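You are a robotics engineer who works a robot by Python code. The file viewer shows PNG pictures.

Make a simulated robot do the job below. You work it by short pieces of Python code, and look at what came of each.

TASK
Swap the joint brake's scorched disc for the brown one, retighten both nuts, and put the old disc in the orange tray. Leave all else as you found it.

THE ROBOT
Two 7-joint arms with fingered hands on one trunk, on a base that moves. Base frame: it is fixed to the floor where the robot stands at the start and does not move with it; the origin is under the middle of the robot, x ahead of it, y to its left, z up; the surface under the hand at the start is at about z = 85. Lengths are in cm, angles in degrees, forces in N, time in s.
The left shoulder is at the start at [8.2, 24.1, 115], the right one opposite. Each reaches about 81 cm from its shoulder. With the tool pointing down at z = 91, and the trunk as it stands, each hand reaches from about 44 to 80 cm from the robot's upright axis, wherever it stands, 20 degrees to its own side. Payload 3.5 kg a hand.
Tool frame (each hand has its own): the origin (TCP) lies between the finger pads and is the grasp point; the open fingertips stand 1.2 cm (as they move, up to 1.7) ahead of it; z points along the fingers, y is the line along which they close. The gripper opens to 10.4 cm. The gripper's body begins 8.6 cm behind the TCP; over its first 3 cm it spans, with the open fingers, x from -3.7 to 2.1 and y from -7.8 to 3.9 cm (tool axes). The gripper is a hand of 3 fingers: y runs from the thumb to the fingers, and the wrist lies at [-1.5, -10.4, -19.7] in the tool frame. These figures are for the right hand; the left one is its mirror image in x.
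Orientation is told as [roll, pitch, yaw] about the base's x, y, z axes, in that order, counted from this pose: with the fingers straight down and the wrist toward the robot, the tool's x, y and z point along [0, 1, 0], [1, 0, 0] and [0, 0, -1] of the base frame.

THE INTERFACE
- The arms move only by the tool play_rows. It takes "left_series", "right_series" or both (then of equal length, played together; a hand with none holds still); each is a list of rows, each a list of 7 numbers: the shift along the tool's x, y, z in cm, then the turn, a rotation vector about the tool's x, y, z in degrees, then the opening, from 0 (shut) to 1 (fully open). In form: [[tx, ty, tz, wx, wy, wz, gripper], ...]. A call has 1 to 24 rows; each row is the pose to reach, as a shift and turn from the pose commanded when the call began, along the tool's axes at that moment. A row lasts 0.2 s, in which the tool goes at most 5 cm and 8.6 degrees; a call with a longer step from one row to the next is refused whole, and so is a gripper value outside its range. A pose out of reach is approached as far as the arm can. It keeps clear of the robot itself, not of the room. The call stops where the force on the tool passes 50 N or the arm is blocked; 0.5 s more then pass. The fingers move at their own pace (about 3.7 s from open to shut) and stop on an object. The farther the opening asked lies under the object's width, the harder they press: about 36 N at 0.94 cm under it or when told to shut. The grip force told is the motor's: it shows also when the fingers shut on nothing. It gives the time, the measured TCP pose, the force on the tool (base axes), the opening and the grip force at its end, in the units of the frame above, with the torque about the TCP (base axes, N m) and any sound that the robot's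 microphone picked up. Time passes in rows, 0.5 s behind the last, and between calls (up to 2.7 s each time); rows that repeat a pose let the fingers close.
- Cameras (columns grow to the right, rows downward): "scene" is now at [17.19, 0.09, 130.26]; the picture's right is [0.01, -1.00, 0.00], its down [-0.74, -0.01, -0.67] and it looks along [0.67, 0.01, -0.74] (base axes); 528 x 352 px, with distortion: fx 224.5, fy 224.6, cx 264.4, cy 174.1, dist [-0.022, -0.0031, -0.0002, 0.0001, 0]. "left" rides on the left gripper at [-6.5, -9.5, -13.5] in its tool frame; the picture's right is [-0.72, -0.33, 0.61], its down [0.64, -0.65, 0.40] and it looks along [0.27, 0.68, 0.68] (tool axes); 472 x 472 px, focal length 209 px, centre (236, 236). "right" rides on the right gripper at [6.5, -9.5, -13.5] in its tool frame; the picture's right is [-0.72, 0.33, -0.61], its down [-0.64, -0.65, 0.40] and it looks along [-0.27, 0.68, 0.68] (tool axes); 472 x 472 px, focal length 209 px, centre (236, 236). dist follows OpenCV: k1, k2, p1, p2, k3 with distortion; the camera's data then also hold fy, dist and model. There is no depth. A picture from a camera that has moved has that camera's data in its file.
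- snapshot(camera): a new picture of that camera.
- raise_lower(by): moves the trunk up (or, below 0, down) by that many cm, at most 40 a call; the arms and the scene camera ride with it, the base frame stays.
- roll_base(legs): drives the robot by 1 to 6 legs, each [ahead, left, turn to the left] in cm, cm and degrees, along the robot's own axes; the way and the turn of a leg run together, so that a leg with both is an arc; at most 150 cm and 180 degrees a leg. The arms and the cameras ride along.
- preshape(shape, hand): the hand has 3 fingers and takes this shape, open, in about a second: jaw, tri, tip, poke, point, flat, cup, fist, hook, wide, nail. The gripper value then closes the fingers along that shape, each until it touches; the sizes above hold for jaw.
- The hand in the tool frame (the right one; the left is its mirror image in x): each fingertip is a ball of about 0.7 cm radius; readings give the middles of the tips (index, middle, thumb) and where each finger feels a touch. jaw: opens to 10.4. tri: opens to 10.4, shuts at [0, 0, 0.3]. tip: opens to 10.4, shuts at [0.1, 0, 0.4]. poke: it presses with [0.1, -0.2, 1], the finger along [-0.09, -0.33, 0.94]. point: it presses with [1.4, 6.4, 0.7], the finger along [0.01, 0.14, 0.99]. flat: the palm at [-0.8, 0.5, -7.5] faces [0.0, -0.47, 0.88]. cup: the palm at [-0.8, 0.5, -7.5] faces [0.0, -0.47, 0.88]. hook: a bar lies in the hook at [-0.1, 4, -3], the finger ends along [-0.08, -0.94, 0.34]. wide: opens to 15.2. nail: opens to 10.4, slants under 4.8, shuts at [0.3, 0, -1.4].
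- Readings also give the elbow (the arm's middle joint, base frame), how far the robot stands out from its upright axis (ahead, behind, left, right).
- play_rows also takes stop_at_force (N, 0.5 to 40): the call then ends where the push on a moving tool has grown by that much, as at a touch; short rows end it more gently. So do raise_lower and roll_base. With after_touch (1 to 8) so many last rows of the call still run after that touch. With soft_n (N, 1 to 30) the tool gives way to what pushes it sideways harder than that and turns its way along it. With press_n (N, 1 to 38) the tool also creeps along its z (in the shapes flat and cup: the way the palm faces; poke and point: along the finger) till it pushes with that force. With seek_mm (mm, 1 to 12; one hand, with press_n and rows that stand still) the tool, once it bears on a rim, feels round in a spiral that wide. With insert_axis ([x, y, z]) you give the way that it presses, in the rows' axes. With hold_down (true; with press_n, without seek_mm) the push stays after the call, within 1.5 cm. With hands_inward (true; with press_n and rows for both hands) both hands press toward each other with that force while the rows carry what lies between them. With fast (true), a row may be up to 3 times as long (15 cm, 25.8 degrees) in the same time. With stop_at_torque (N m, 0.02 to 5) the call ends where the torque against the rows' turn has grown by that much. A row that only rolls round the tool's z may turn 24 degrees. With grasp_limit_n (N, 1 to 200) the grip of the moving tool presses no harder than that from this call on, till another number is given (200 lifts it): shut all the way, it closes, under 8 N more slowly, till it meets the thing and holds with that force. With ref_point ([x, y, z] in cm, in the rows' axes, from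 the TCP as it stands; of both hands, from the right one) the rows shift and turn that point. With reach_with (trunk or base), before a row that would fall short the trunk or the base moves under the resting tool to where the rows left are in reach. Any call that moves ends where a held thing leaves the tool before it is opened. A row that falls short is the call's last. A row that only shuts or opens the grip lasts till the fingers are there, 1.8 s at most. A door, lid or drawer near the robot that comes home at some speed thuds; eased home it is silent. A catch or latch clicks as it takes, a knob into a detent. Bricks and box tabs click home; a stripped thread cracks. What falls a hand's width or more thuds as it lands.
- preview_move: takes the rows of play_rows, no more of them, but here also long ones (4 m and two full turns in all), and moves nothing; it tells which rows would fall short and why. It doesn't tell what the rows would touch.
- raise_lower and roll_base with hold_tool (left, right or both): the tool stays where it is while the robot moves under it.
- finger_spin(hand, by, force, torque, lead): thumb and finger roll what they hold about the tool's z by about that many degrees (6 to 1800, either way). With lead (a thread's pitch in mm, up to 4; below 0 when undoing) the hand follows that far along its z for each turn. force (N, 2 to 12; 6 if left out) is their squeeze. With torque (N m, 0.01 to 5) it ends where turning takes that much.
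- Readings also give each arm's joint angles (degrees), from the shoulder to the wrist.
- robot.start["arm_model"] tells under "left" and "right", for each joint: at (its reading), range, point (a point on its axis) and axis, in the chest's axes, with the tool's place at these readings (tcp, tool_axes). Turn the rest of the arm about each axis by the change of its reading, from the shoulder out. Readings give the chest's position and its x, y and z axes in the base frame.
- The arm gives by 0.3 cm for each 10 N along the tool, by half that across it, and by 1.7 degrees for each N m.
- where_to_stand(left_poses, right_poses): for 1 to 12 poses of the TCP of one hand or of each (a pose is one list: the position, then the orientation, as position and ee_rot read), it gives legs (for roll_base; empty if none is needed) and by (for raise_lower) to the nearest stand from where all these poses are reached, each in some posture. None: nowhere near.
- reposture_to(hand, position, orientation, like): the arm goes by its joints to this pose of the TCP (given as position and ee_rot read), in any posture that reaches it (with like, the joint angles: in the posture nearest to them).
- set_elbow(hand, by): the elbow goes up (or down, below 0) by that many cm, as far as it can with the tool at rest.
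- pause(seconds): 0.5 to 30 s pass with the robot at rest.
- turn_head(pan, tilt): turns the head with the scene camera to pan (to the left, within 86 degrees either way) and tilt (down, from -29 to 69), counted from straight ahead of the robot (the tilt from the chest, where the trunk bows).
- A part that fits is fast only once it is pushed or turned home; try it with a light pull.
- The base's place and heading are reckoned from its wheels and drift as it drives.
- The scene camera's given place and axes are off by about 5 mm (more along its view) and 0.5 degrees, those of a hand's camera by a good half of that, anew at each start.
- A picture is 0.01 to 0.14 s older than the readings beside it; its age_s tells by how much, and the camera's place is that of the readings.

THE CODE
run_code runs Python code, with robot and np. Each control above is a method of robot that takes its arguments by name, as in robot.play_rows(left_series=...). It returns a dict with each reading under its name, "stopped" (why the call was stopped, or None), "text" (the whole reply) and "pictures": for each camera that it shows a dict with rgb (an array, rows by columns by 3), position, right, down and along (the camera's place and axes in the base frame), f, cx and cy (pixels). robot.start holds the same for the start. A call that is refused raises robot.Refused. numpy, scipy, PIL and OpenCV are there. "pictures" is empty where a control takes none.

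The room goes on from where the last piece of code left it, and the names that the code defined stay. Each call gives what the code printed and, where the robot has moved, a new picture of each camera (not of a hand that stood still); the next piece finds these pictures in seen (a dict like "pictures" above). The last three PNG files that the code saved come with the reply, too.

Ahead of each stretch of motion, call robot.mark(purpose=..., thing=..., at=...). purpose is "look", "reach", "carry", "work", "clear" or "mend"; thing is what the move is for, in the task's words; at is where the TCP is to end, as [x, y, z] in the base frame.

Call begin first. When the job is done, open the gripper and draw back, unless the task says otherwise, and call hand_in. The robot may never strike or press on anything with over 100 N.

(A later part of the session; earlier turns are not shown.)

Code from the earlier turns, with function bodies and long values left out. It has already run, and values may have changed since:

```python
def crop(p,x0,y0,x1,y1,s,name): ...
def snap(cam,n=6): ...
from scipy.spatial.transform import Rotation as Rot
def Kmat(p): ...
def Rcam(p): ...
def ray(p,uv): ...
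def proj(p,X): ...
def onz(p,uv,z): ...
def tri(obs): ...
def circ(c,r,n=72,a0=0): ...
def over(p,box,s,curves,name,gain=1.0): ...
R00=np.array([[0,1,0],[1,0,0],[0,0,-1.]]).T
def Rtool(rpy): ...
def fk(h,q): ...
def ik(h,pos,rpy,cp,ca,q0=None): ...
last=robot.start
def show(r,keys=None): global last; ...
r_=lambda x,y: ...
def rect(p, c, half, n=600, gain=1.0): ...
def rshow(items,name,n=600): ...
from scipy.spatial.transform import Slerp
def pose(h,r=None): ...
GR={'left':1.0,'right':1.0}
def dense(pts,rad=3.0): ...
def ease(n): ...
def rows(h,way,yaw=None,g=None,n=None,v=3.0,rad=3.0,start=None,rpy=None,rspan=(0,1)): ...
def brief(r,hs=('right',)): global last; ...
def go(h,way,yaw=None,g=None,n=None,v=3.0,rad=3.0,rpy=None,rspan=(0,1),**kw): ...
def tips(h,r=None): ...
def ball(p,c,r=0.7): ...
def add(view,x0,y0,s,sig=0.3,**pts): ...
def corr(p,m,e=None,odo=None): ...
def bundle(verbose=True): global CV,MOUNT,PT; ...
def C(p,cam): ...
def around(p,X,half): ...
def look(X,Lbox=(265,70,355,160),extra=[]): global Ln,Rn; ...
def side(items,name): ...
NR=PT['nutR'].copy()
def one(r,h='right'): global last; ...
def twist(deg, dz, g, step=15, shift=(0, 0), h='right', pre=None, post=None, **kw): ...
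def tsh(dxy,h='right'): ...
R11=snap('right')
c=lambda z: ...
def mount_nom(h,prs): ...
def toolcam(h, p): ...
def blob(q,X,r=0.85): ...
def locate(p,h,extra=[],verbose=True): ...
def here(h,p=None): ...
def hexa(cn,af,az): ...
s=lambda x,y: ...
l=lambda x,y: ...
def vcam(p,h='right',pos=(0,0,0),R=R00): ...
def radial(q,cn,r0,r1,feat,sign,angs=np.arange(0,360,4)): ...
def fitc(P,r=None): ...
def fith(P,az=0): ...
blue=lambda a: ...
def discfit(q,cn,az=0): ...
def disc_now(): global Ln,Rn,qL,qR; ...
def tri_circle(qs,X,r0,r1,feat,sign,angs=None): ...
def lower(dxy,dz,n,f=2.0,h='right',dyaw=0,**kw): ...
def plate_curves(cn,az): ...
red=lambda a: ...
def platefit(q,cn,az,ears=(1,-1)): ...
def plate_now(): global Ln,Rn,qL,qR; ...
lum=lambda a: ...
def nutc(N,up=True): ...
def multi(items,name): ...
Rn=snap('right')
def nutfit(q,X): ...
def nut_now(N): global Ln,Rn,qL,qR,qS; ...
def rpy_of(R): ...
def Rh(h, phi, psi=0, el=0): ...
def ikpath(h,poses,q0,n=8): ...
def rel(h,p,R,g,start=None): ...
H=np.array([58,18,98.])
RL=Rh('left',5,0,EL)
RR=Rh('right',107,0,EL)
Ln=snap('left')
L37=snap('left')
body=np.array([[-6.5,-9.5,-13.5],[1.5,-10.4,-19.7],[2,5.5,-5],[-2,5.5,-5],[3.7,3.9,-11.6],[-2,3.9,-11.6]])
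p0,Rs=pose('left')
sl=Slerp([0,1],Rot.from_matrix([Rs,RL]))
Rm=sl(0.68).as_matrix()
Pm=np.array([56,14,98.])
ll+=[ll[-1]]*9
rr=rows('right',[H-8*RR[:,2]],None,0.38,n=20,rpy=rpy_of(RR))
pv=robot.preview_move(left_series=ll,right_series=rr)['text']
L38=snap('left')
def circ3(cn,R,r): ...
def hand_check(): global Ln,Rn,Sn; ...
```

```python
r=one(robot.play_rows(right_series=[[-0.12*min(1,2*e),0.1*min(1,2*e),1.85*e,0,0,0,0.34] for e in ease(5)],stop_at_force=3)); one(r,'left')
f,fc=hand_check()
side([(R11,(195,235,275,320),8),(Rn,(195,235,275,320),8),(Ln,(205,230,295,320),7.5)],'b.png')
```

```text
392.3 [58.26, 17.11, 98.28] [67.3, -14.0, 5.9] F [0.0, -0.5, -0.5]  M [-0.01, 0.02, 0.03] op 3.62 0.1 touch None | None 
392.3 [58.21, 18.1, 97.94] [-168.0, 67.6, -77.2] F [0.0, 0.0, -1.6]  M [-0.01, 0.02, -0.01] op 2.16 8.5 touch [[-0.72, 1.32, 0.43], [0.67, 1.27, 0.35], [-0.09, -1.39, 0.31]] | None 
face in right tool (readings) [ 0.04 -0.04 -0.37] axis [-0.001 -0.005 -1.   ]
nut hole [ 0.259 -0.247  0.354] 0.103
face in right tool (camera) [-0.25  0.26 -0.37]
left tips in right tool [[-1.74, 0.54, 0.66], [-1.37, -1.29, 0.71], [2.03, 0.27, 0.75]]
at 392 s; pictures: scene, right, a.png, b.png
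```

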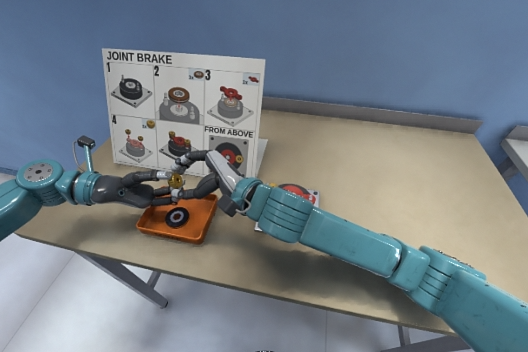

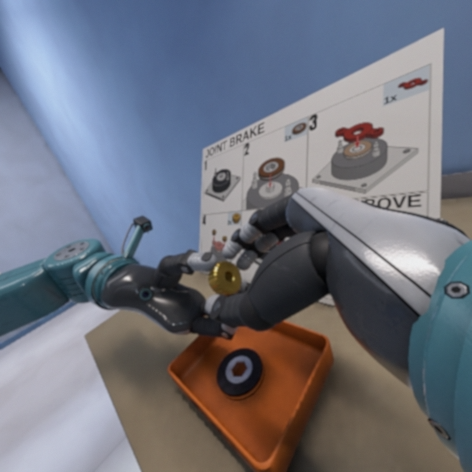

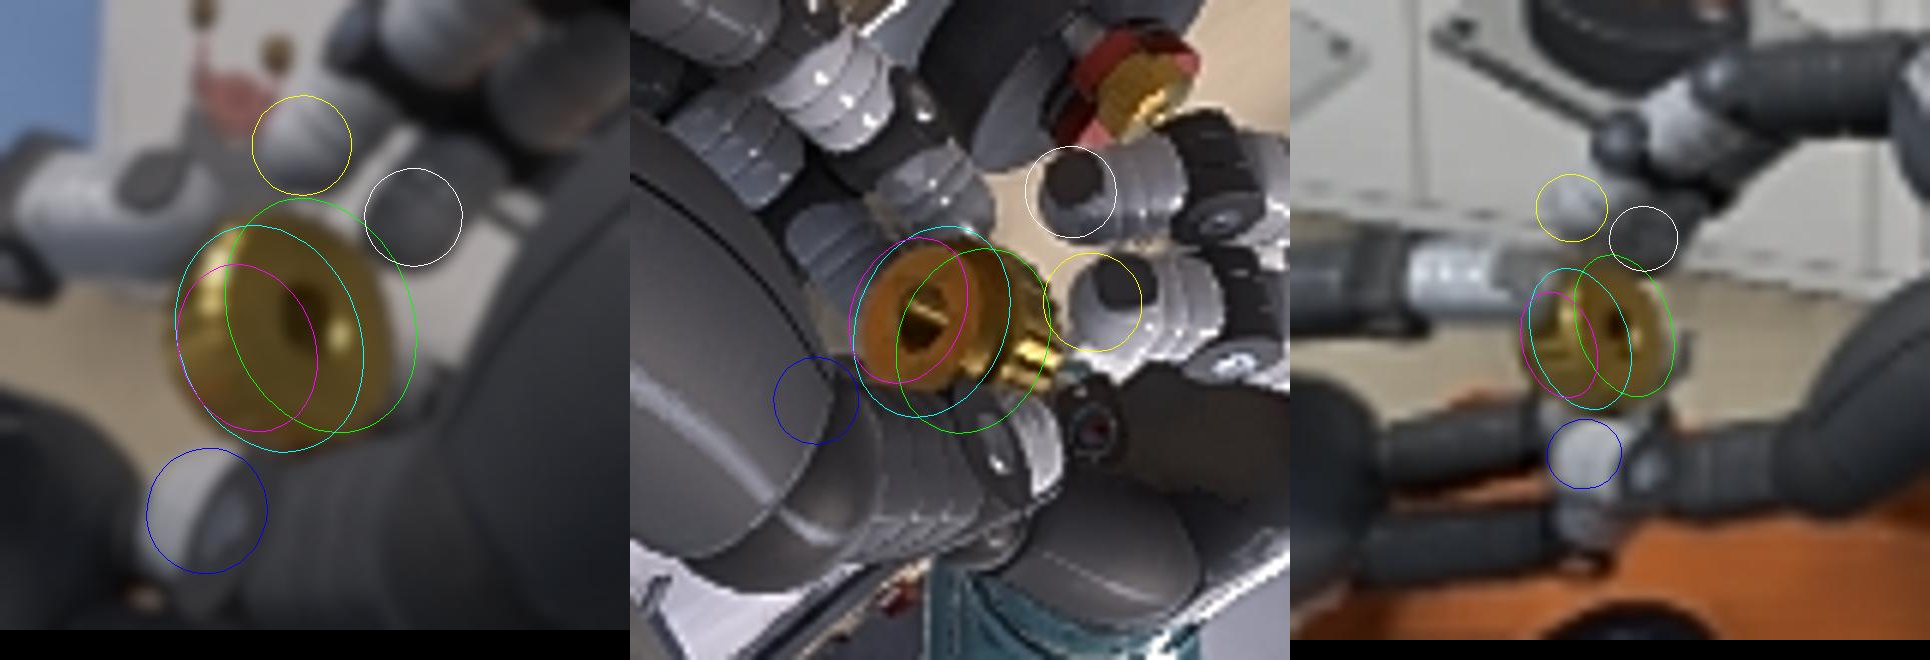

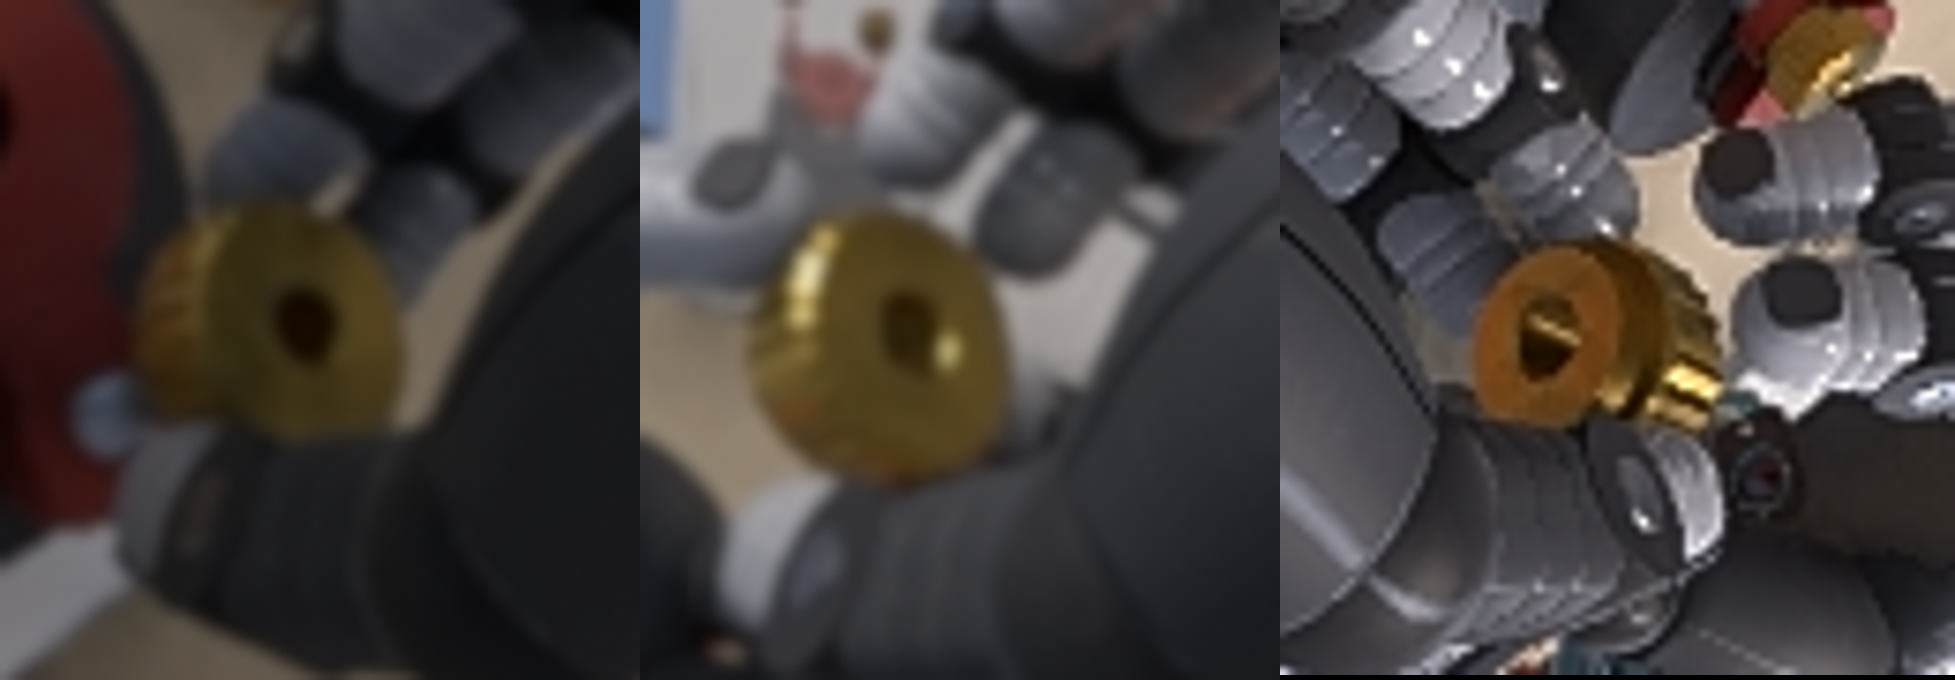

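```python
r=one(robot.play_rows(right_series=[[0,0,0.17,0,0,0,0.34],[0,0,0.33,0,0,0,0.34],[0,0,0.33,0,0,0,0.0],[0,0,0.33,0,0,0,0.0]],grasp_limit_n=8)); one(r,'left'); GR['right']=0
print(r['right_fingertips'],r['left_fingertips'])
f,fc=hand_check(); R39=Rn
side([(R11,(195,235,275,320),8),(Rn,(195,235,275,320),8),(Ln,(205,230,295,320),7.5)],'b.png')
```

```text
394.6 [58.16, 17.36, 98.17] [67.3, -14.0, 5.9] F [0.0, -0.1, -0.2] [0.08, 0.05, 0.15] M [-0.01, 0.0, -0.03] op 2.37 6.4 touch [[0.66, 1.38, 0.36], [-0.62, 1.34, 0.27], [-0.08, -1.39, 0.33]] | None 
394.6 [58.21, 18.08, 97.91] [-168.1, 67.5, -77.3] F [0.1, -0.8, -0.3] [-0.2, -0.18, -0.66] M [-0.03, 0.0, 0.02] op 2.16 7.7 touch [[-0.71, 1.31, 0.46], [0.71, 1.32, 0.29], [-0.16, -1.39, 0.25]] | None 
[[0.9, 1.74, 0.37], [-0.93, 1.81, 0.28], [-0.04, -2.05, 0.31]] [[-0.89, 1.67, 0.38], [0.9, 1.81, 0.26], [0.05, -1.99, 0.29]]
face in right tool (readings) [-0.01  0.05 -0.66] axis [ 0.001 -0.004 -1.   ]
nut hole [0.396 0.249 0.601] 0.054
face in right tool (camera) [ 0.25  0.4  -0.66]
left tips in right tool [[-1.79, 0.63, 0.38], [-1.6, -1.15, 0.51], [1.98, 0.36, 0.48]]
at 395 s; pictures: scene, right, a.png, b.png
```

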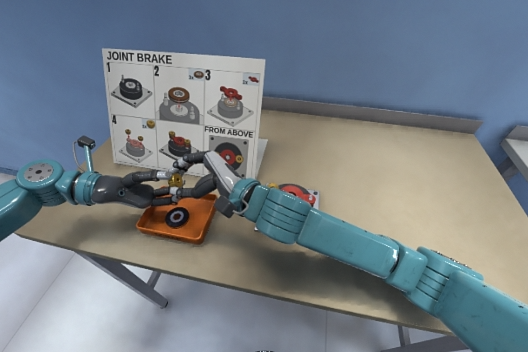

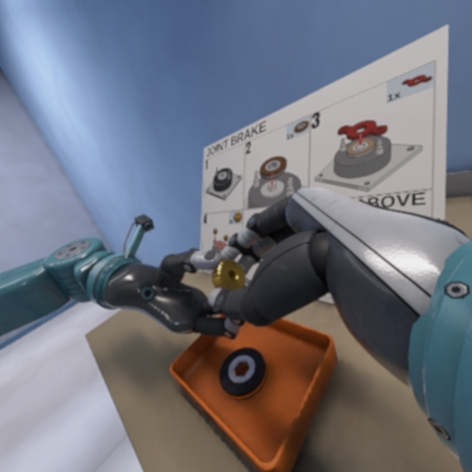

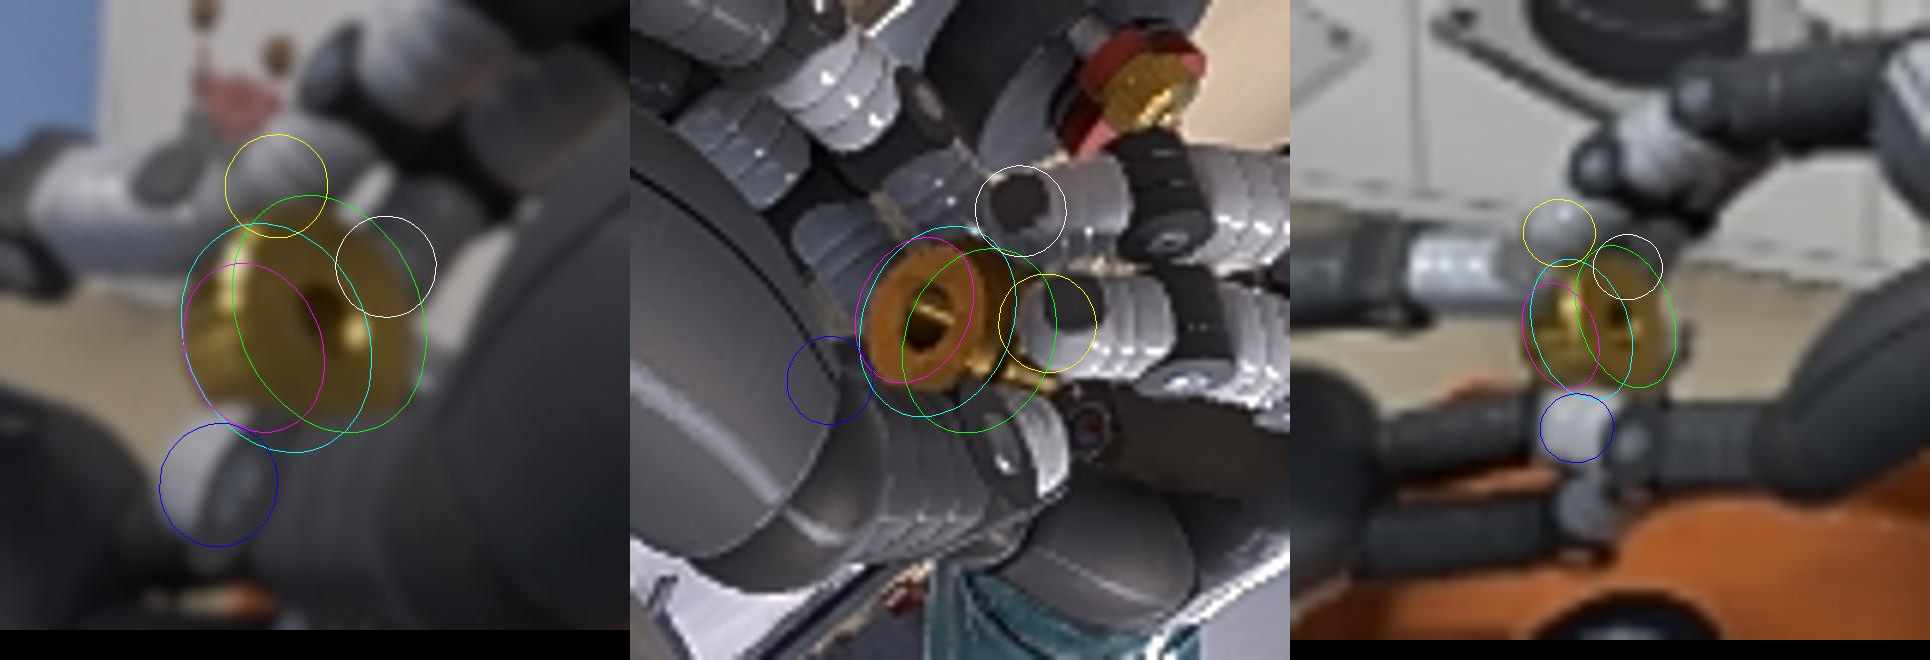

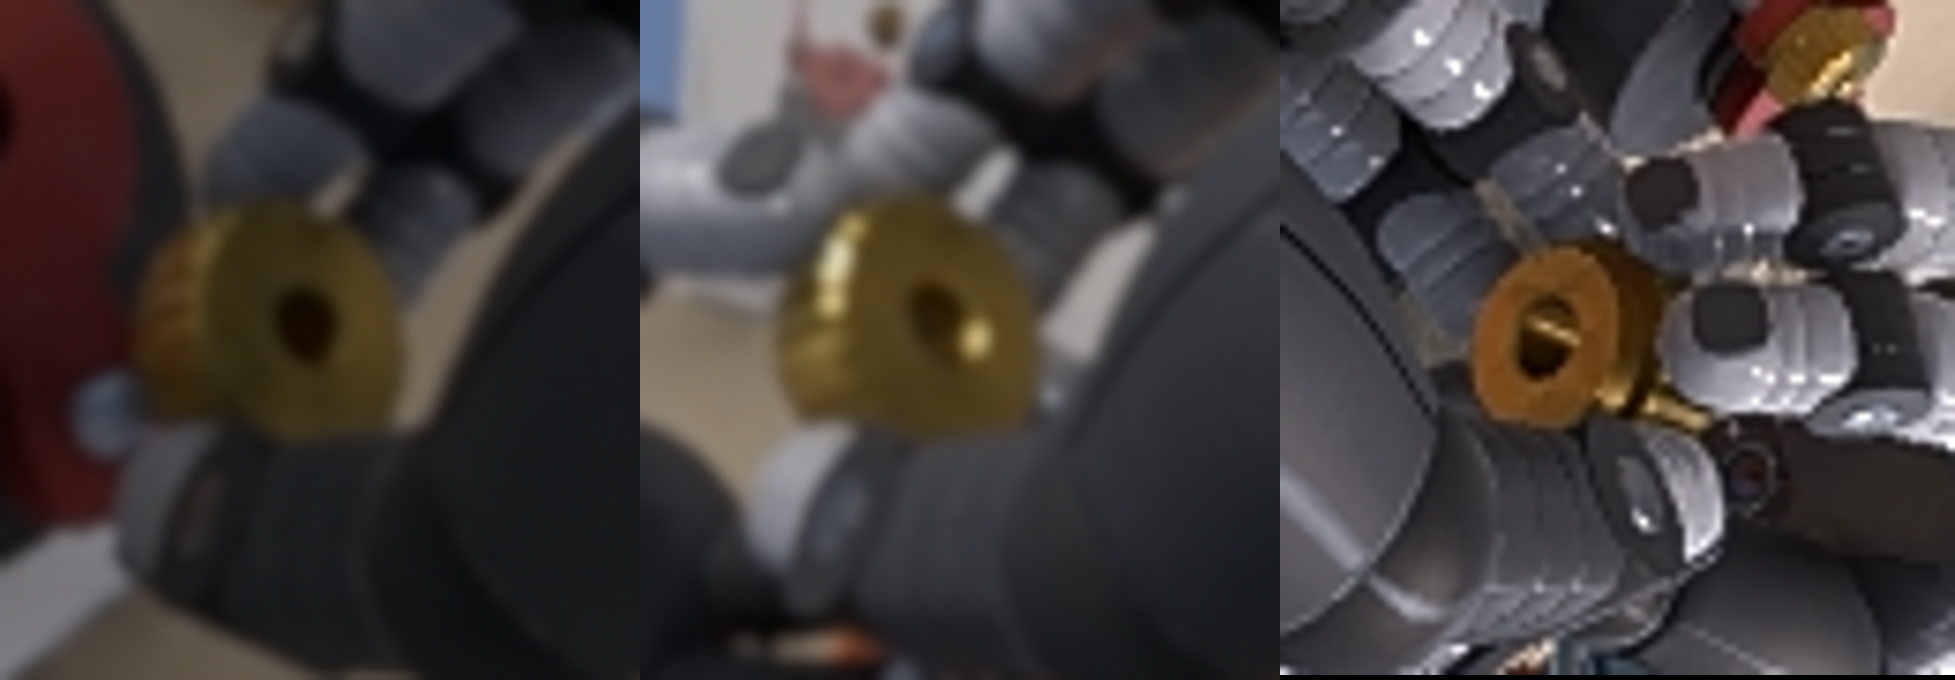

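```python
r=one(robot.play_rows(left_series=[[0,0,0,0,0,0,0.42]]+[[0,0,-4*e,0,0,0,0.42] for e in ease(4)]),'left'); GR['left']=0.42; one(r); print(r['right_fingertips'])
R40=snap('right');L40=snap('left')
side([(R39,(195,235,275,320),8),(R40,(195,235,275,320),8),(L40,(235,245,325,335),7.5)],'b.png')
```

```text
397.0 [58.13, 21.87, 96.56] [-168.1, 67.5, -77.4] F [0.2, -0.1, -0.2]  M [-0.06, 0.02, -0.01] op 4.22 0.2 touch None | None 
397.0 [58.16, 17.36, 98.17] [67.2, -14.0, 5.9] F [0.1, -0.2, -0.1]  M [0.04, 0.02, -0.01] op 2.19 8.0 touch [[0.71, 1.21, 0.37], [-0.54, 1.33, 0.48], [-0.07, -1.42, 0.23]] | None 
[[0.9, 1.74, 0.37], [-0.84, 1.73, 0.42], [-0.04, -2.05, 0.31]]
at 397 s; pictures: scene, left, b.png
```

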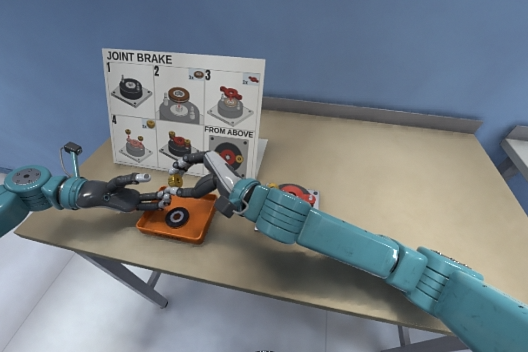

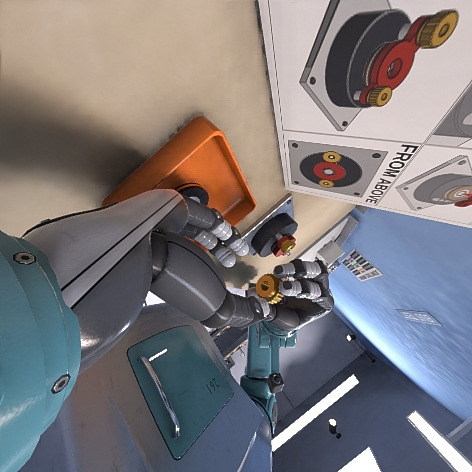

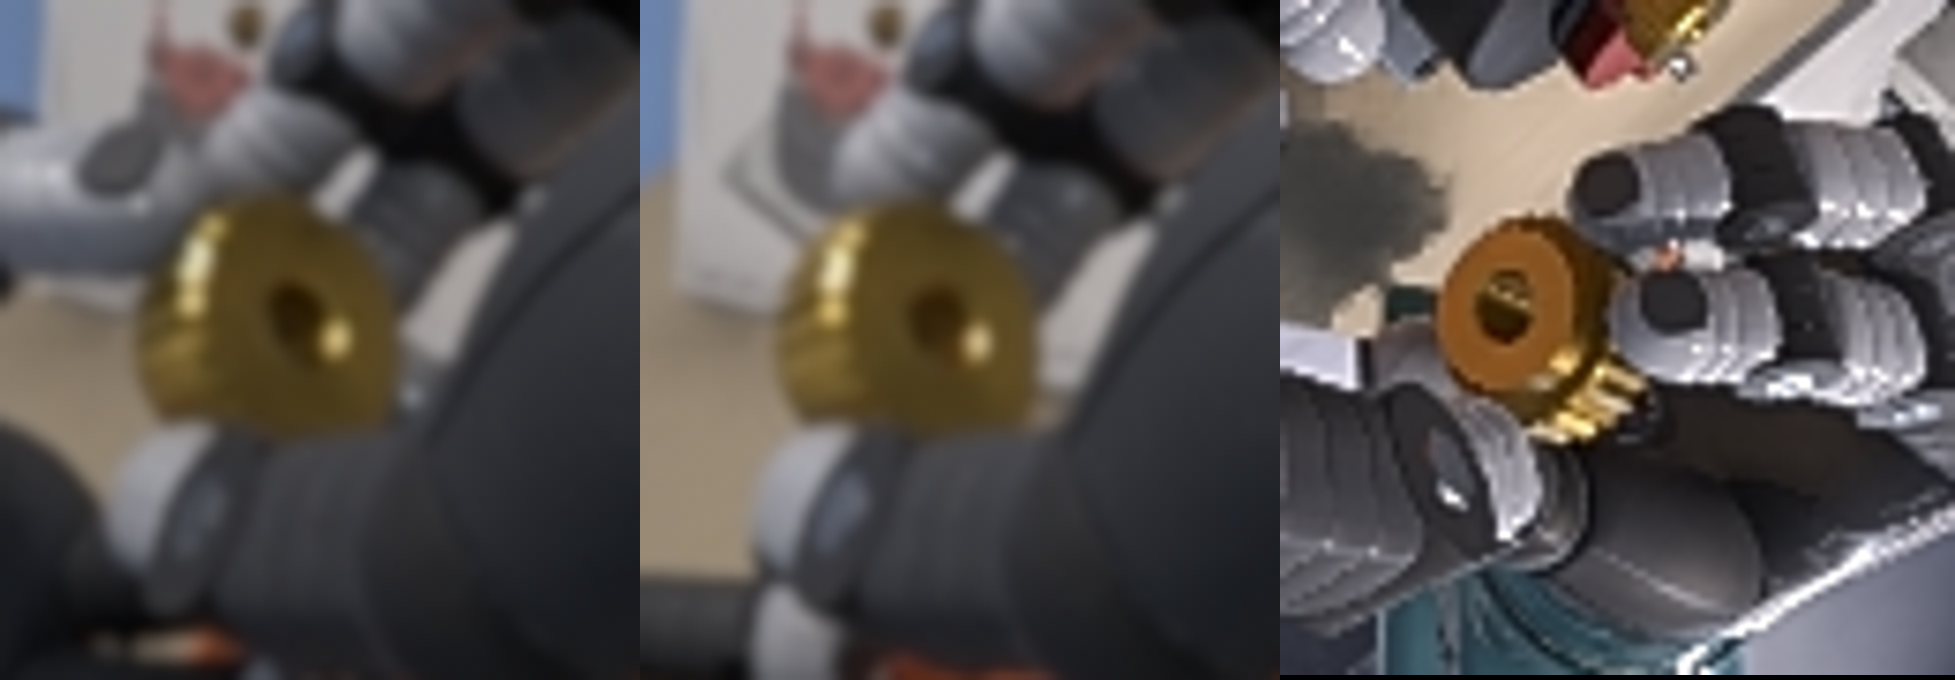

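```python
robot.mark(purpose='carry',thing='right nut',at=[59.33,-9.7,93.0])
p0,Rs=pose('left'); Re=Rtool([0,0,-52]); sl=Slerp([0,1],Rot.from_matrix([Rs,Re])); Rm=sl(0.5).as_matrix(); print(np.degrees(Rot.from_matrix(Rs.T@Re).magnitude()),rpy_of(Rm),(body@Rm.T).round(0).tolist())
ll=rows('left',[[57,22,99.5]],None,0.6,n=18,rpy=rpy_of(Rm),rspan=(0.1,1))
rr=rows('right',[[59.3,-7,97]],70,0.0,n=18)
pv=robot.preview_move(left_series=ll,right_series=rr)['text']; assert pv.startswith('every'),pv
assert (body@Rm.T)[:,2].min()>-8
r=one(robot.play_rows(left_series=ll,right_series=rr)); assert not r['stopped']
ll=rows('left',[[58,16,95]],-52,0.6,n=20)
rr=rows('right',[[59.33,-9.7,96.5],[59.33,-9.7,93.95]],190,0.0,n=20,rad=1.5,start=here('right'))
pv=robot.preview_move(left_series=ll,right_series=rr)['text']; assert pv.startswith('every'),pv
r=one(robot.play_rows(left_series=ll,right_series=rr)); one(r,'left'); print(r['right_joint angles'],r['right_elbow'])
X=nut_now(NR)
```

```text
156.27497725150073 [-58.12507869  35.49168994 -25.49595506] [[3.0, 7.0, 16.0], [5.0, 17.0, 13.0], [7.0, 3.0, -2.0], [8.0, -0.0, 0.0], [10.0, 9.0, 0.0], [11.0, 5.0, 4.0]]
401.1 [59.33, -7.09, 97.08] [-0.2, 0.0, 69.6] F [0.1, 0.3, 0.6]  M [0.0, -0.02, 0.01] op 2.16 5.1 touch [[0.79, 1.29, 0.37], [-0.58, 1.23, 0.36], [0.01, -1.39, 0.27]] | None 
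405.5 [59.3, -9.59, 93.94] [-0.2, -0.4, -169.9] F [-0.9, 0.4, 0.6]  M [-0.02, 0.0, 0.01] op 2.28 5.7 touch [[0.72, 1.27, 0.41], [-0.62, 1.3, 0.31], [0.03, -1.4, 0.32]] | None 
405.5 [58.06, 15.87, 94.96] [0.0, -0.1, -52.1] F [0.3, -0.2, 0.1]  M [0.01, 0.0, 0.01] op 6.28 0.0 touch None | None 
[102.8, 12.2, -98.8, 68.9, 123.4, -109.0, -130.9] [51.5, -27.75, 116.69]
right n 3 res 0.19 e [ 0.09 -0.01  0.07  0.05 -0.01 -0.03] tcp [59.33 -9.67 93.92] [  -0.2   -0.3 -169.9]
left n 3 res 0.07 e [-0.03  0.06 -0.05  0.06 -0.04 -0.03] tcp [57.98 16.   95.07] [ -0.2  -0.2 -52.1]
nut hole [ 0.156 -0.009  0.377] 0.013
nut hole [59.174 -9.684  0.378] 0.014
   [59.294 -9.737  0.374] 0.012
   [59.288 -9.758  0.427] 0.05
[59.29 -9.74 94.12] [array([ 0. , -0.1]), array([-0. ,  0.1])]
offset [-0.04 -0.04  1.51]
at 406 s; pictures: scene, right, left, a.png
```

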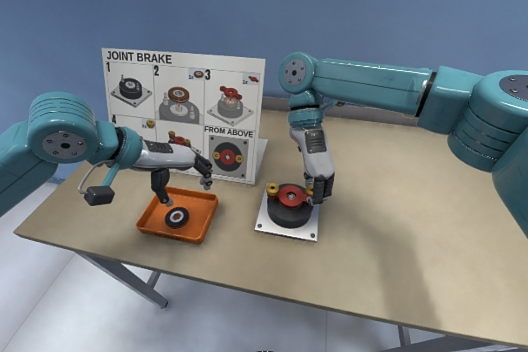

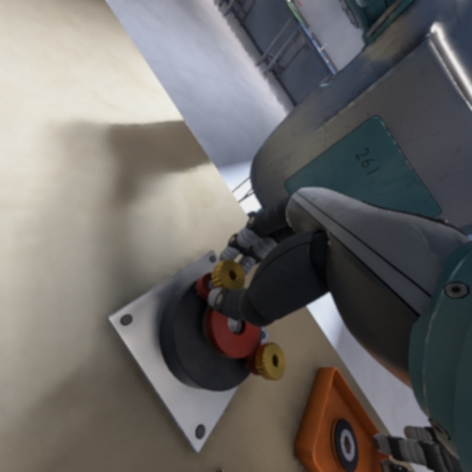

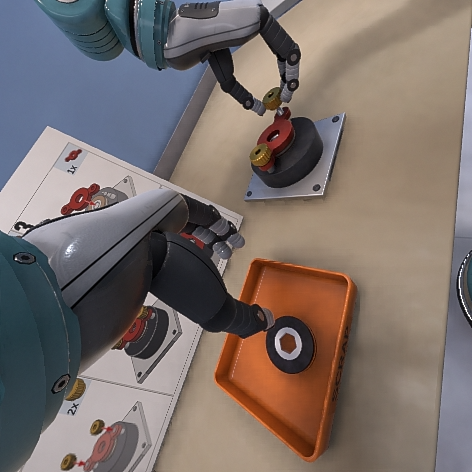

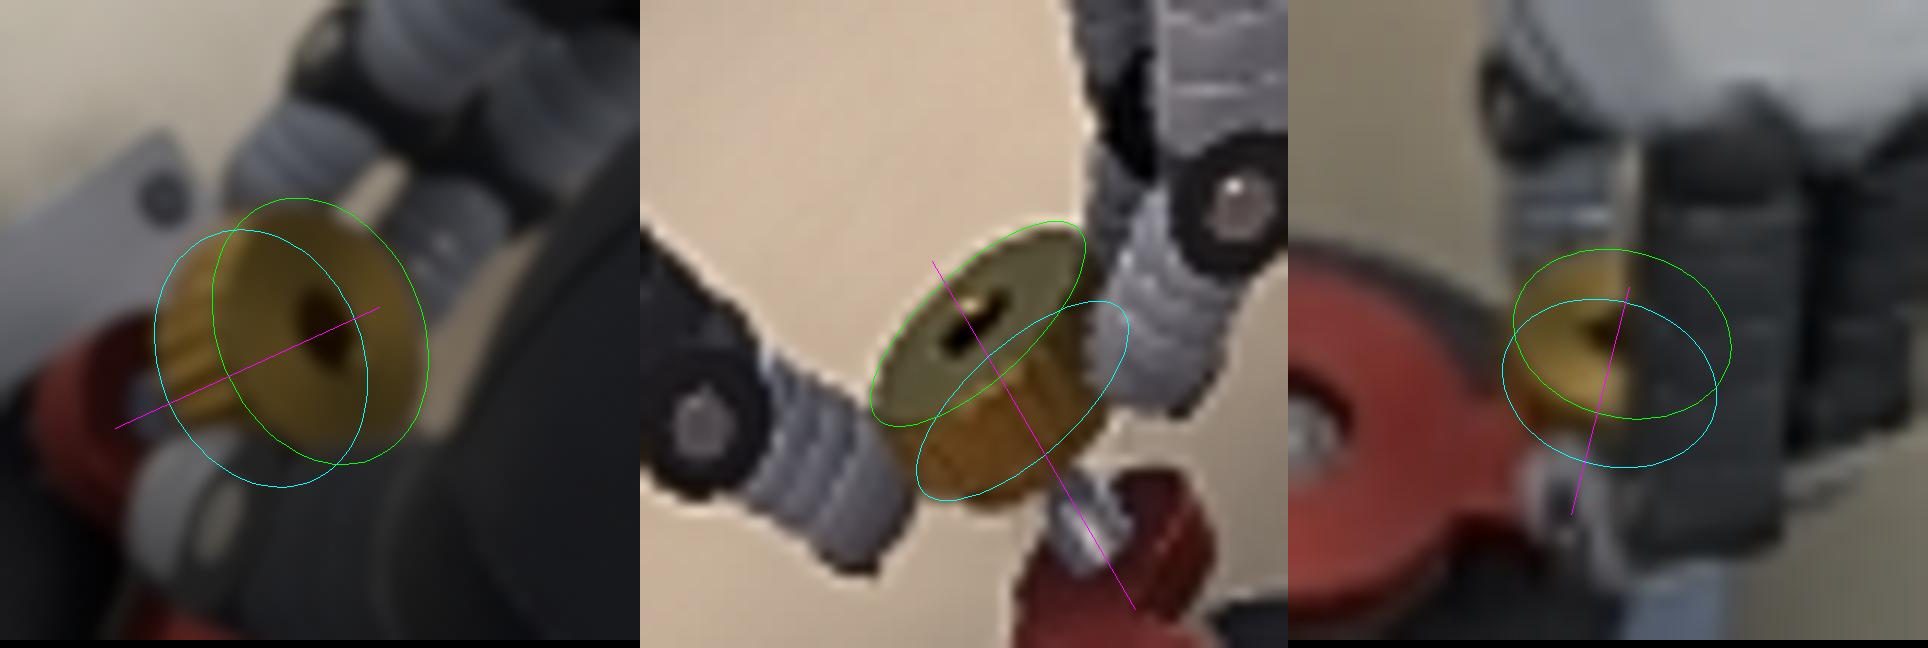

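```python
lower((0.02,0.01),1.3,12,f=2.5)
X=nut_now(NR)
```

```text
408.5 [59.34, -9.48, 92.85] [-0.2, -0.4, -169.9] F [-0.1, 0.4, 1.3]  M [0.02, -0.01, -0.01] op 2.4 6.7 touch [[0.65, 1.35, 0.4], [-0.61, 1.28, 0.37], [0.01, -1.42, 0.35]] | stopped in row 12 (right hand): the force on the tool changed by as much as was asked; the commanded pose now lies on the row's line, as far along as the tool got 
right n 2 res 0.04 e [ 0.02  0.05  0.02  0.03 -0.01  0.03] tcp [59.32 -9.68 92.9 ] [  -0.2   -0.3 -169.9]
left n 3 res 0.07 e [-0.03  0.05 -0.05  0.06 -0.04 -0.03] tcp [57.97 16.01 95.06] [ -0.2  -0.2 -52. ]
nut hole [ 0.12  -0.057  0.351] 0.012
nut hole [59.193 -9.645  0.352] 0.011
   [59.344 -9.713  0.348] 0.011
   [59.301 -9.757  0.406] 0.018
[59.31 -9.72 93.13] [array([ 0.1, -0.3]), array([-0.1,  0.2])]
offset [-0.02 -0.02  0.52]
at 408 s; pictures: scene, right, a.png
```

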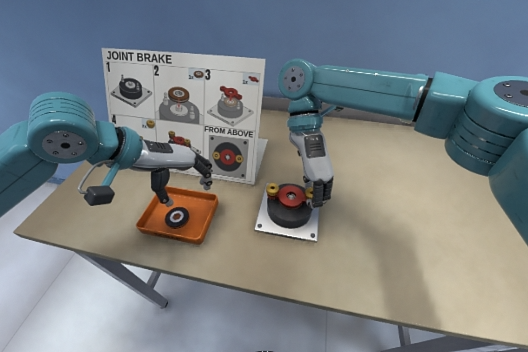

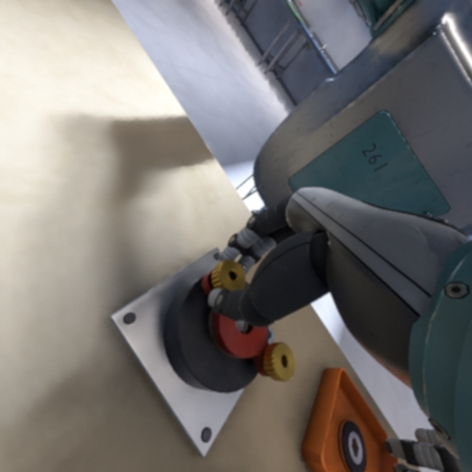

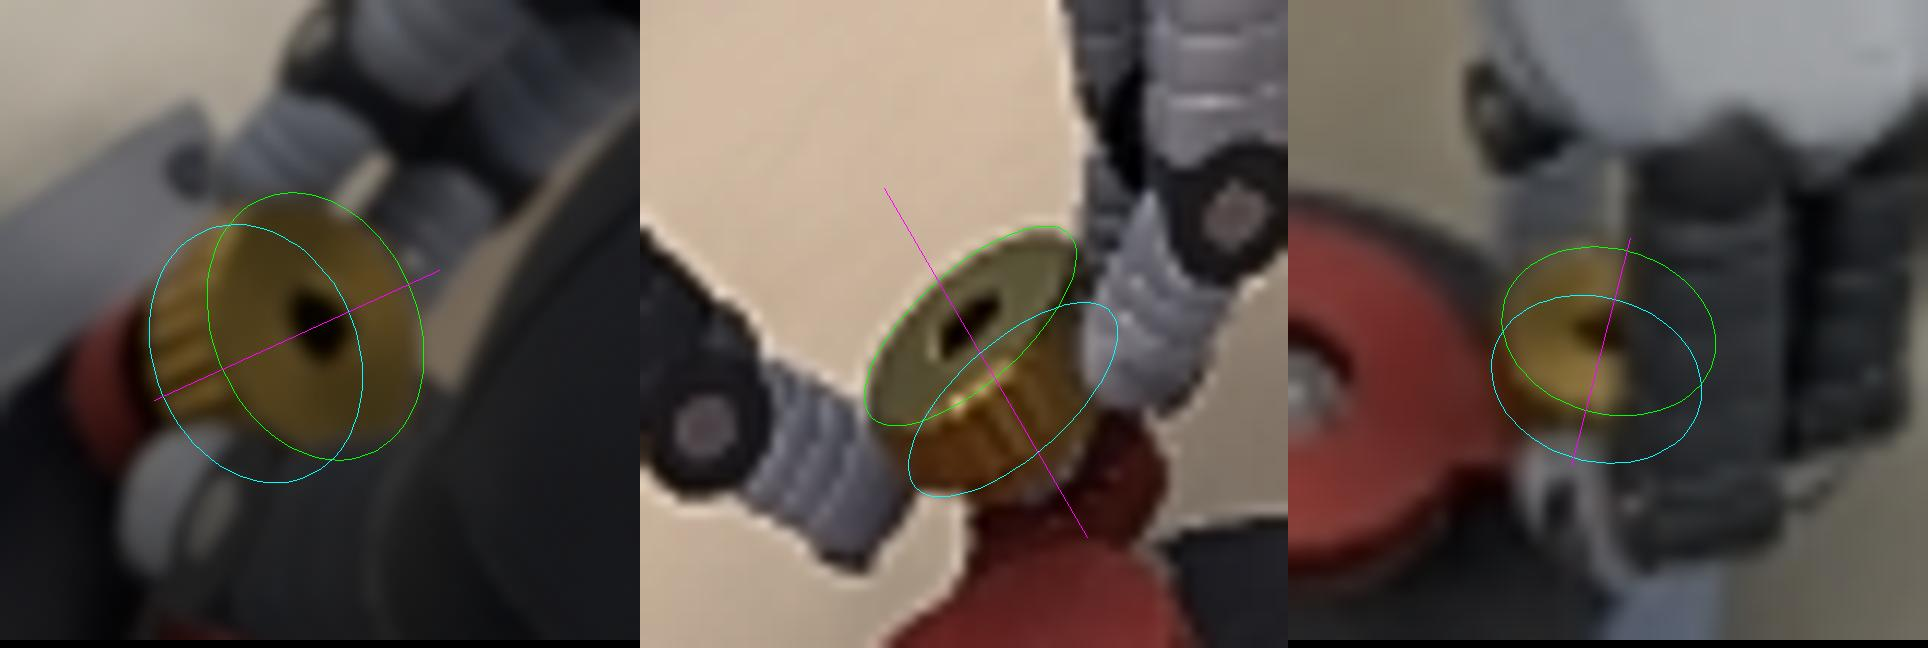

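```python
robot.mark(purpose='work',thing='right nut',at=[59.33,-9.7,92.5])
twist(-190,-0.066-0.04,0.0,step=13,grasp_limit_n=8)
if not last['stopped']:
    one(robot.play_rows(right_series=[[0,0,-0.12,0,0,0,0],[0,0,-0.25,0,0,0,0]]))
X=nut_now(NR); print(last['right_joint angles'],last['right_elbow'])
```

```text
411.9 [59.25, -9.69, 92.86] [0.2, -0.2, 0.4] F [0.7, -2.7, -0.9]  M [0.0, 0.04, 0.06] op 2.25 8.1 touch [[0.8, 1.29, 0.46], [-0.67, 1.31, 0.36], [-0.16, -1.4, 0.29]] | None 
412.6 [59.13, -9.63, 92.91] [0.4, 0.0, 0.2] F [1.9, -2.5, 0.5]  M [-0.03, -0.03, 0.03] op 2.01 7.9 touch [[0.61, 1.33, 0.44], [-0.66, 1.31, 0.53], [-0.02, -1.28, 0.24]] | None 
right n 2 res 0.09 e [-0.04  0.04  0.05 -0.01  0.03 -0.  ] tcp [59.27 -9.69 92.91] [0.3 0.2 0.3]
left n 3 res 0.05 e [-0.03  0.05 -0.05  0.06 -0.04 -0.03] tcp [58.   15.98 95.05] [ -0.2  -0.2 -52. ]
nut hole [ 0.092 -0.068  0.365] 0.012
nut hole [59.366 -9.761  0.364] 0.011
   [59.275 -9.7    0.361] 0.012
   [59.323 -9.731  0.379] 0.035
[59.29 -9.7  93.09] [array([ 0.1, -0.2]), array([0.1, 0. ])]
offset [-0.04  0.    0.48]
[111.4, 33.2, -108.1, 129.1, 52.9, -80.1, 102.5] [48.01, -37.95, 119.56]
at 413 s; pictures: scene, right, a.png
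```

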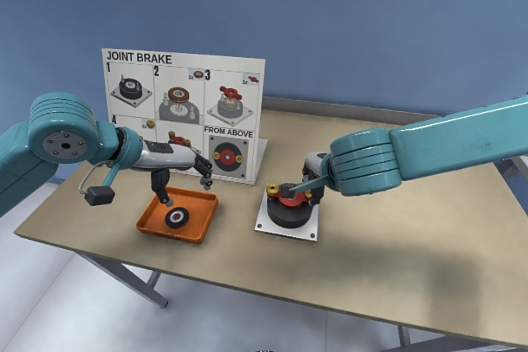

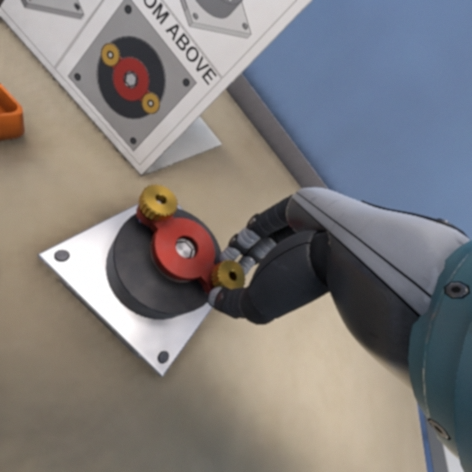

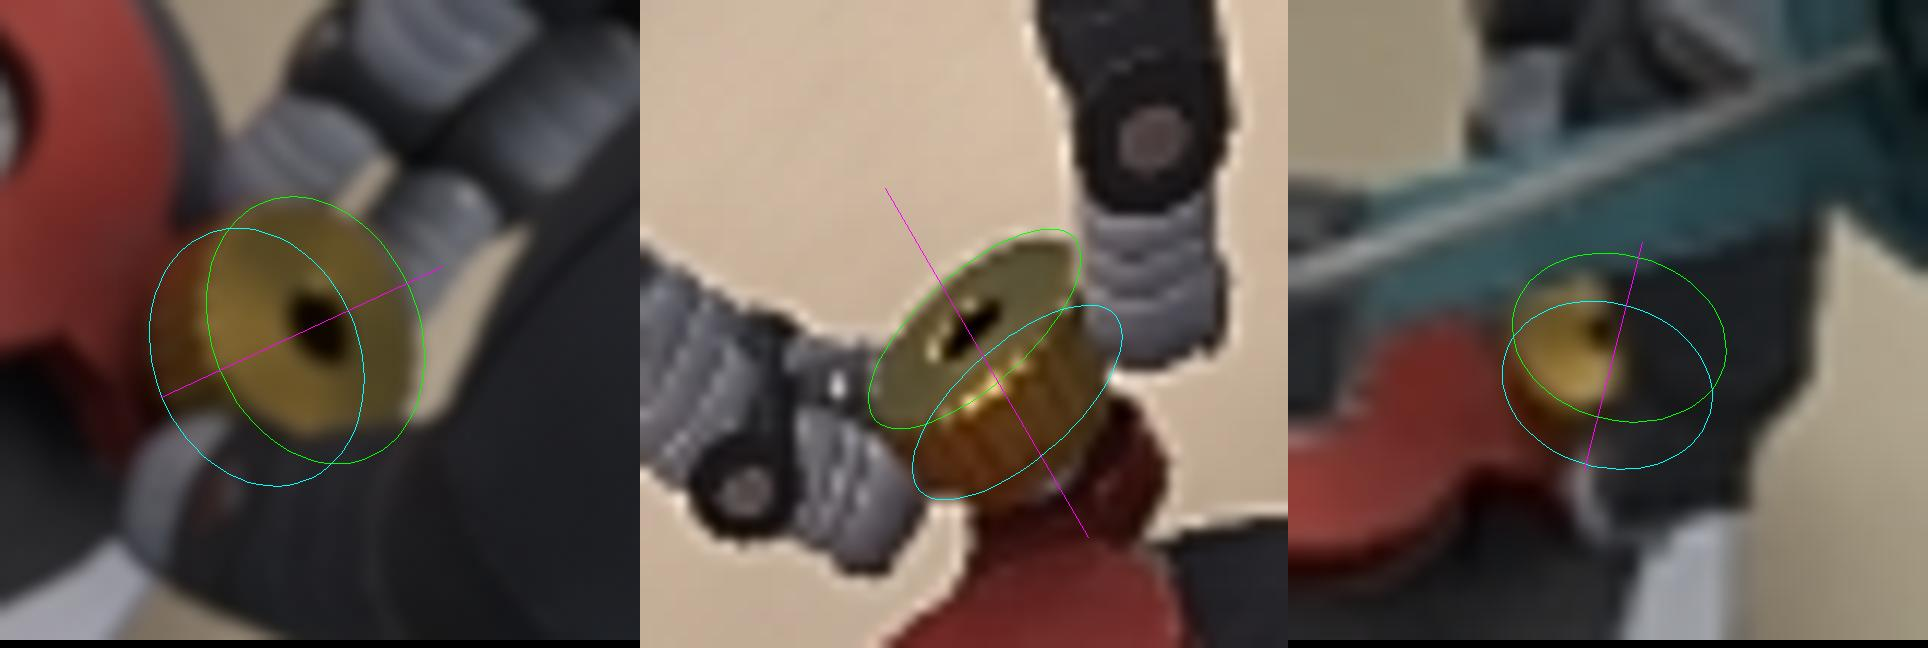

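```python
one(robot.play_rows(right_series=[[-0.03,0,-0.08,0,0,0,0],[-0.06,0,-0.16,0,0,0,0]]))
X=nut_now(NR)
print(robot.preview_move(right_series=[[0,0,0,0,0,-190*e,0.33] for e in ease(12)])['text'])
```

```text
413.1 [59.17, -9.63, 92.96] [0.0, 0.4, 0.2] F [-0.5, -3.2, 0.0]  M [-0.02, 0.02, -0.01] op 2.01 7.9 touch [[0.74, 1.27, 0.35], [-0.7, 1.43, 0.55], [0.02, -1.43, 0.31]] | None 
right n 2 res 0.03 e [-0.02  0.08 -0.   -0.02  0.04 -0.03] tcp [59.32 -9.73 92.96] [0.1 0.4 0.3]
left n 3 res 0.06 e [-0.03  0.05 -0.05  0.06 -0.04 -0.03] tcp [58.   15.98 95.06] [ -0.2  -0.2 -52. ]
nut hole [0.012 0.008 0.344] 0.01
nut hole [59.328 -9.719  0.343] 0.011
   [59.252 -9.667  0.341] 0.014
   [59.305 -9.697  0.393] 0.022
[59.28 -9.67 93.12] [array([ 0.1, -0.2]), array([0.2, 0. ])]
offset [-0.05  0.03  0.51]
every row is in reach
right fingertips at the last pose, as now bent (base frame): [[57.7, -10.8, 92.8], [57.4, -9.1, 92.8], [61.2, -9.5, 92.9]]
at 413 s; pictures: scene, a.png
```

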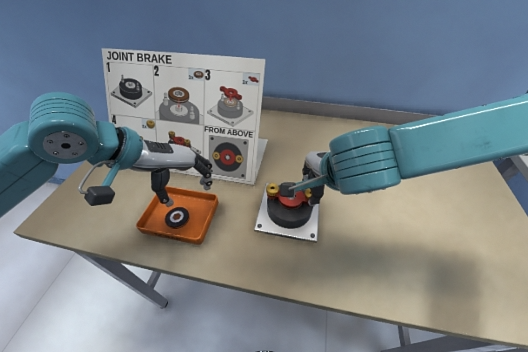

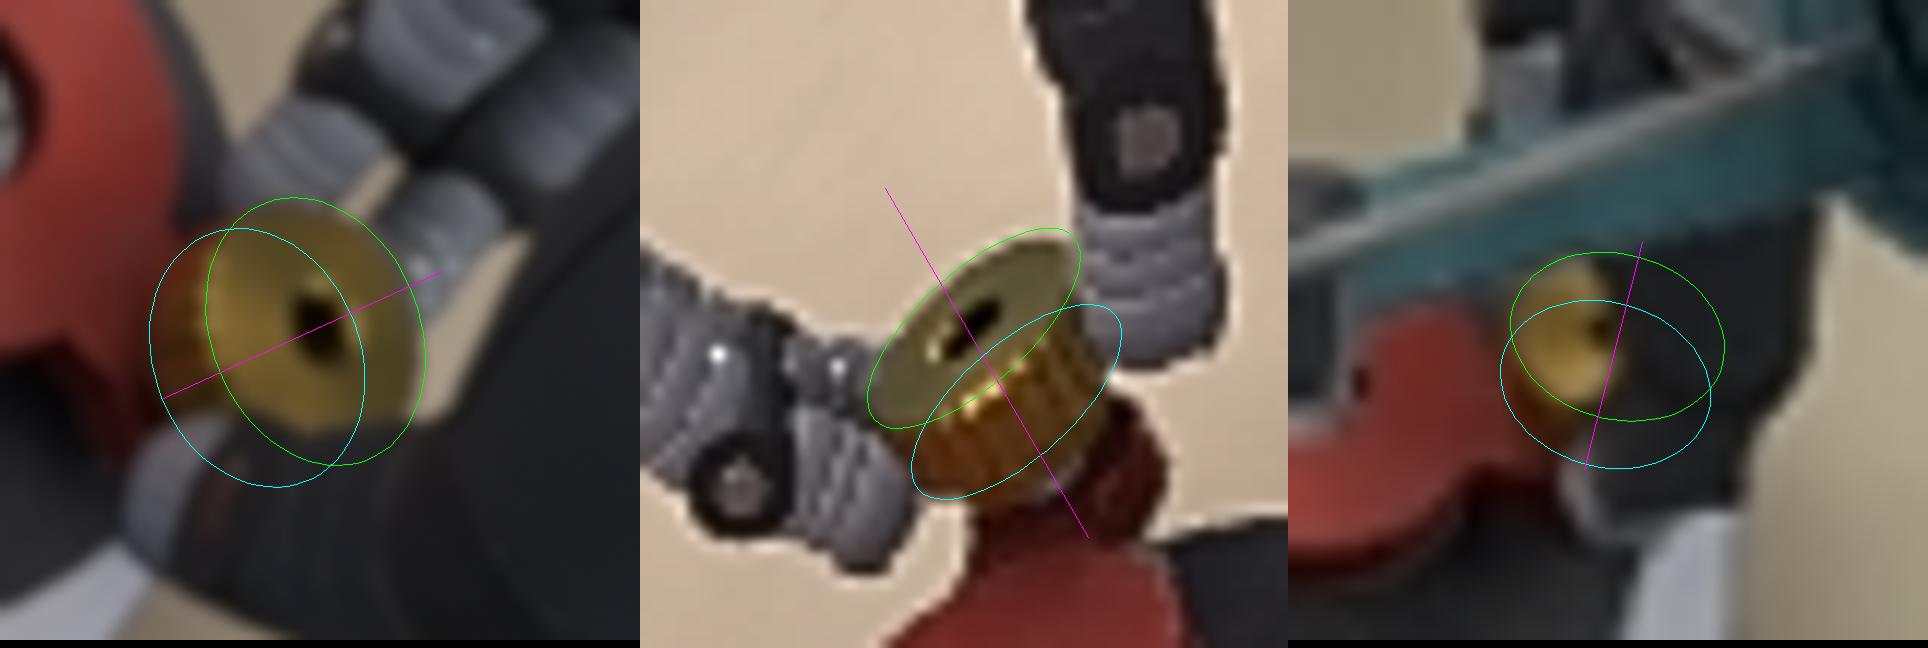

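```python
tot=190; back=-0.15; sh=tsh([0.0,-0.04])
for i in range(2):
    twist(190,back,0.33,step=17,pre=0.33,shift=sh); back=0; sh=(0,0)
    if last['stopped']: break
    twist(-190,-0.066,0.0,step=15,pre=0.0,grasp_limit_n=8,stop_at_torque=0.14); tot+=190
    if last['stopped'] or np.linalg.norm(last['right_ft_force'])>8 or last['right_moment'][2]>0.1: break
print(tot,last['right_fingertips'],last['right_joint angles'],last['right_elbow'])
X=nut_now(NR)
```

```text
417.2 [59.37, -9.82, 93.18] [-0.2, -0.1, -169.7] F [-0.1, 0.3, 0.5]  M [-0.01, 0.02, 0.01] op 3.56 0.0 touch None | None 
421.4 [59.34, -9.66, 93.09] [0.1, 0.2, 0.0] F [-1.3, 1.6, -0.4]  M [0.01, -0.03, -0.01] op 2.28 6.2 touch [[0.59, 1.21, 0.35], [-0.54, 1.26, 0.46], [0.04, -1.41, 0.28]] | None 
425.5 [59.26, -9.74, 93.11] [0.1, -0.7, -169.6] F [-0.3, 0.2, 1.4]  M [-0.01, 0.04, -0.03] op 3.4 0.1 touch None | None 
429.8 [59.29, -9.71, 93.1] [0.1, -0.1, 0.1] F [3.0, 1.0, 0.3]  M [0.0, 0.01, 0.03] op 1.95 7.8 touch [[0.7, 1.33, 0.44], [-0.7, 1.33, 0.4], [-0.01, -1.45, 0.32]] | None 
570 [[0.9, 1.93, 0.42], [-0.95, 1.72, 0.41], [0.0, -1.98, 0.3]] [117.0, 31.5, -113.2, 129.2, 54.6, -76.5, 105.5] [48.11, -37.66, 122.1]
right n 2 res 0.12 e [ 0.04  0.03  0.05 -0.06  0.01  0.02] tcp [59.31 -9.7  93.  ] [ 0.2 -0.1  0.2]
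left n 3 res 0.07 e [-0.03  0.06 -0.05  0.06 -0.04 -0.03] tcp [58.01 16.01 95.06] [ -0.2  -0.2 -52. ]
nut hole [-0.108  0.024  0.367] 0.013
nut hole [59.196 -9.676  0.367] 0.013
   [59.342 -9.773  0.372] 0.013
   [59.351 -9.89   0.381] 0.041
[59.28 -9.73 92.93] [array([ 0., -0.]), array([0., 0.])]
offset [-0.05 -0.03  0.32]
at 430 s; pictures: scene, a.png
```

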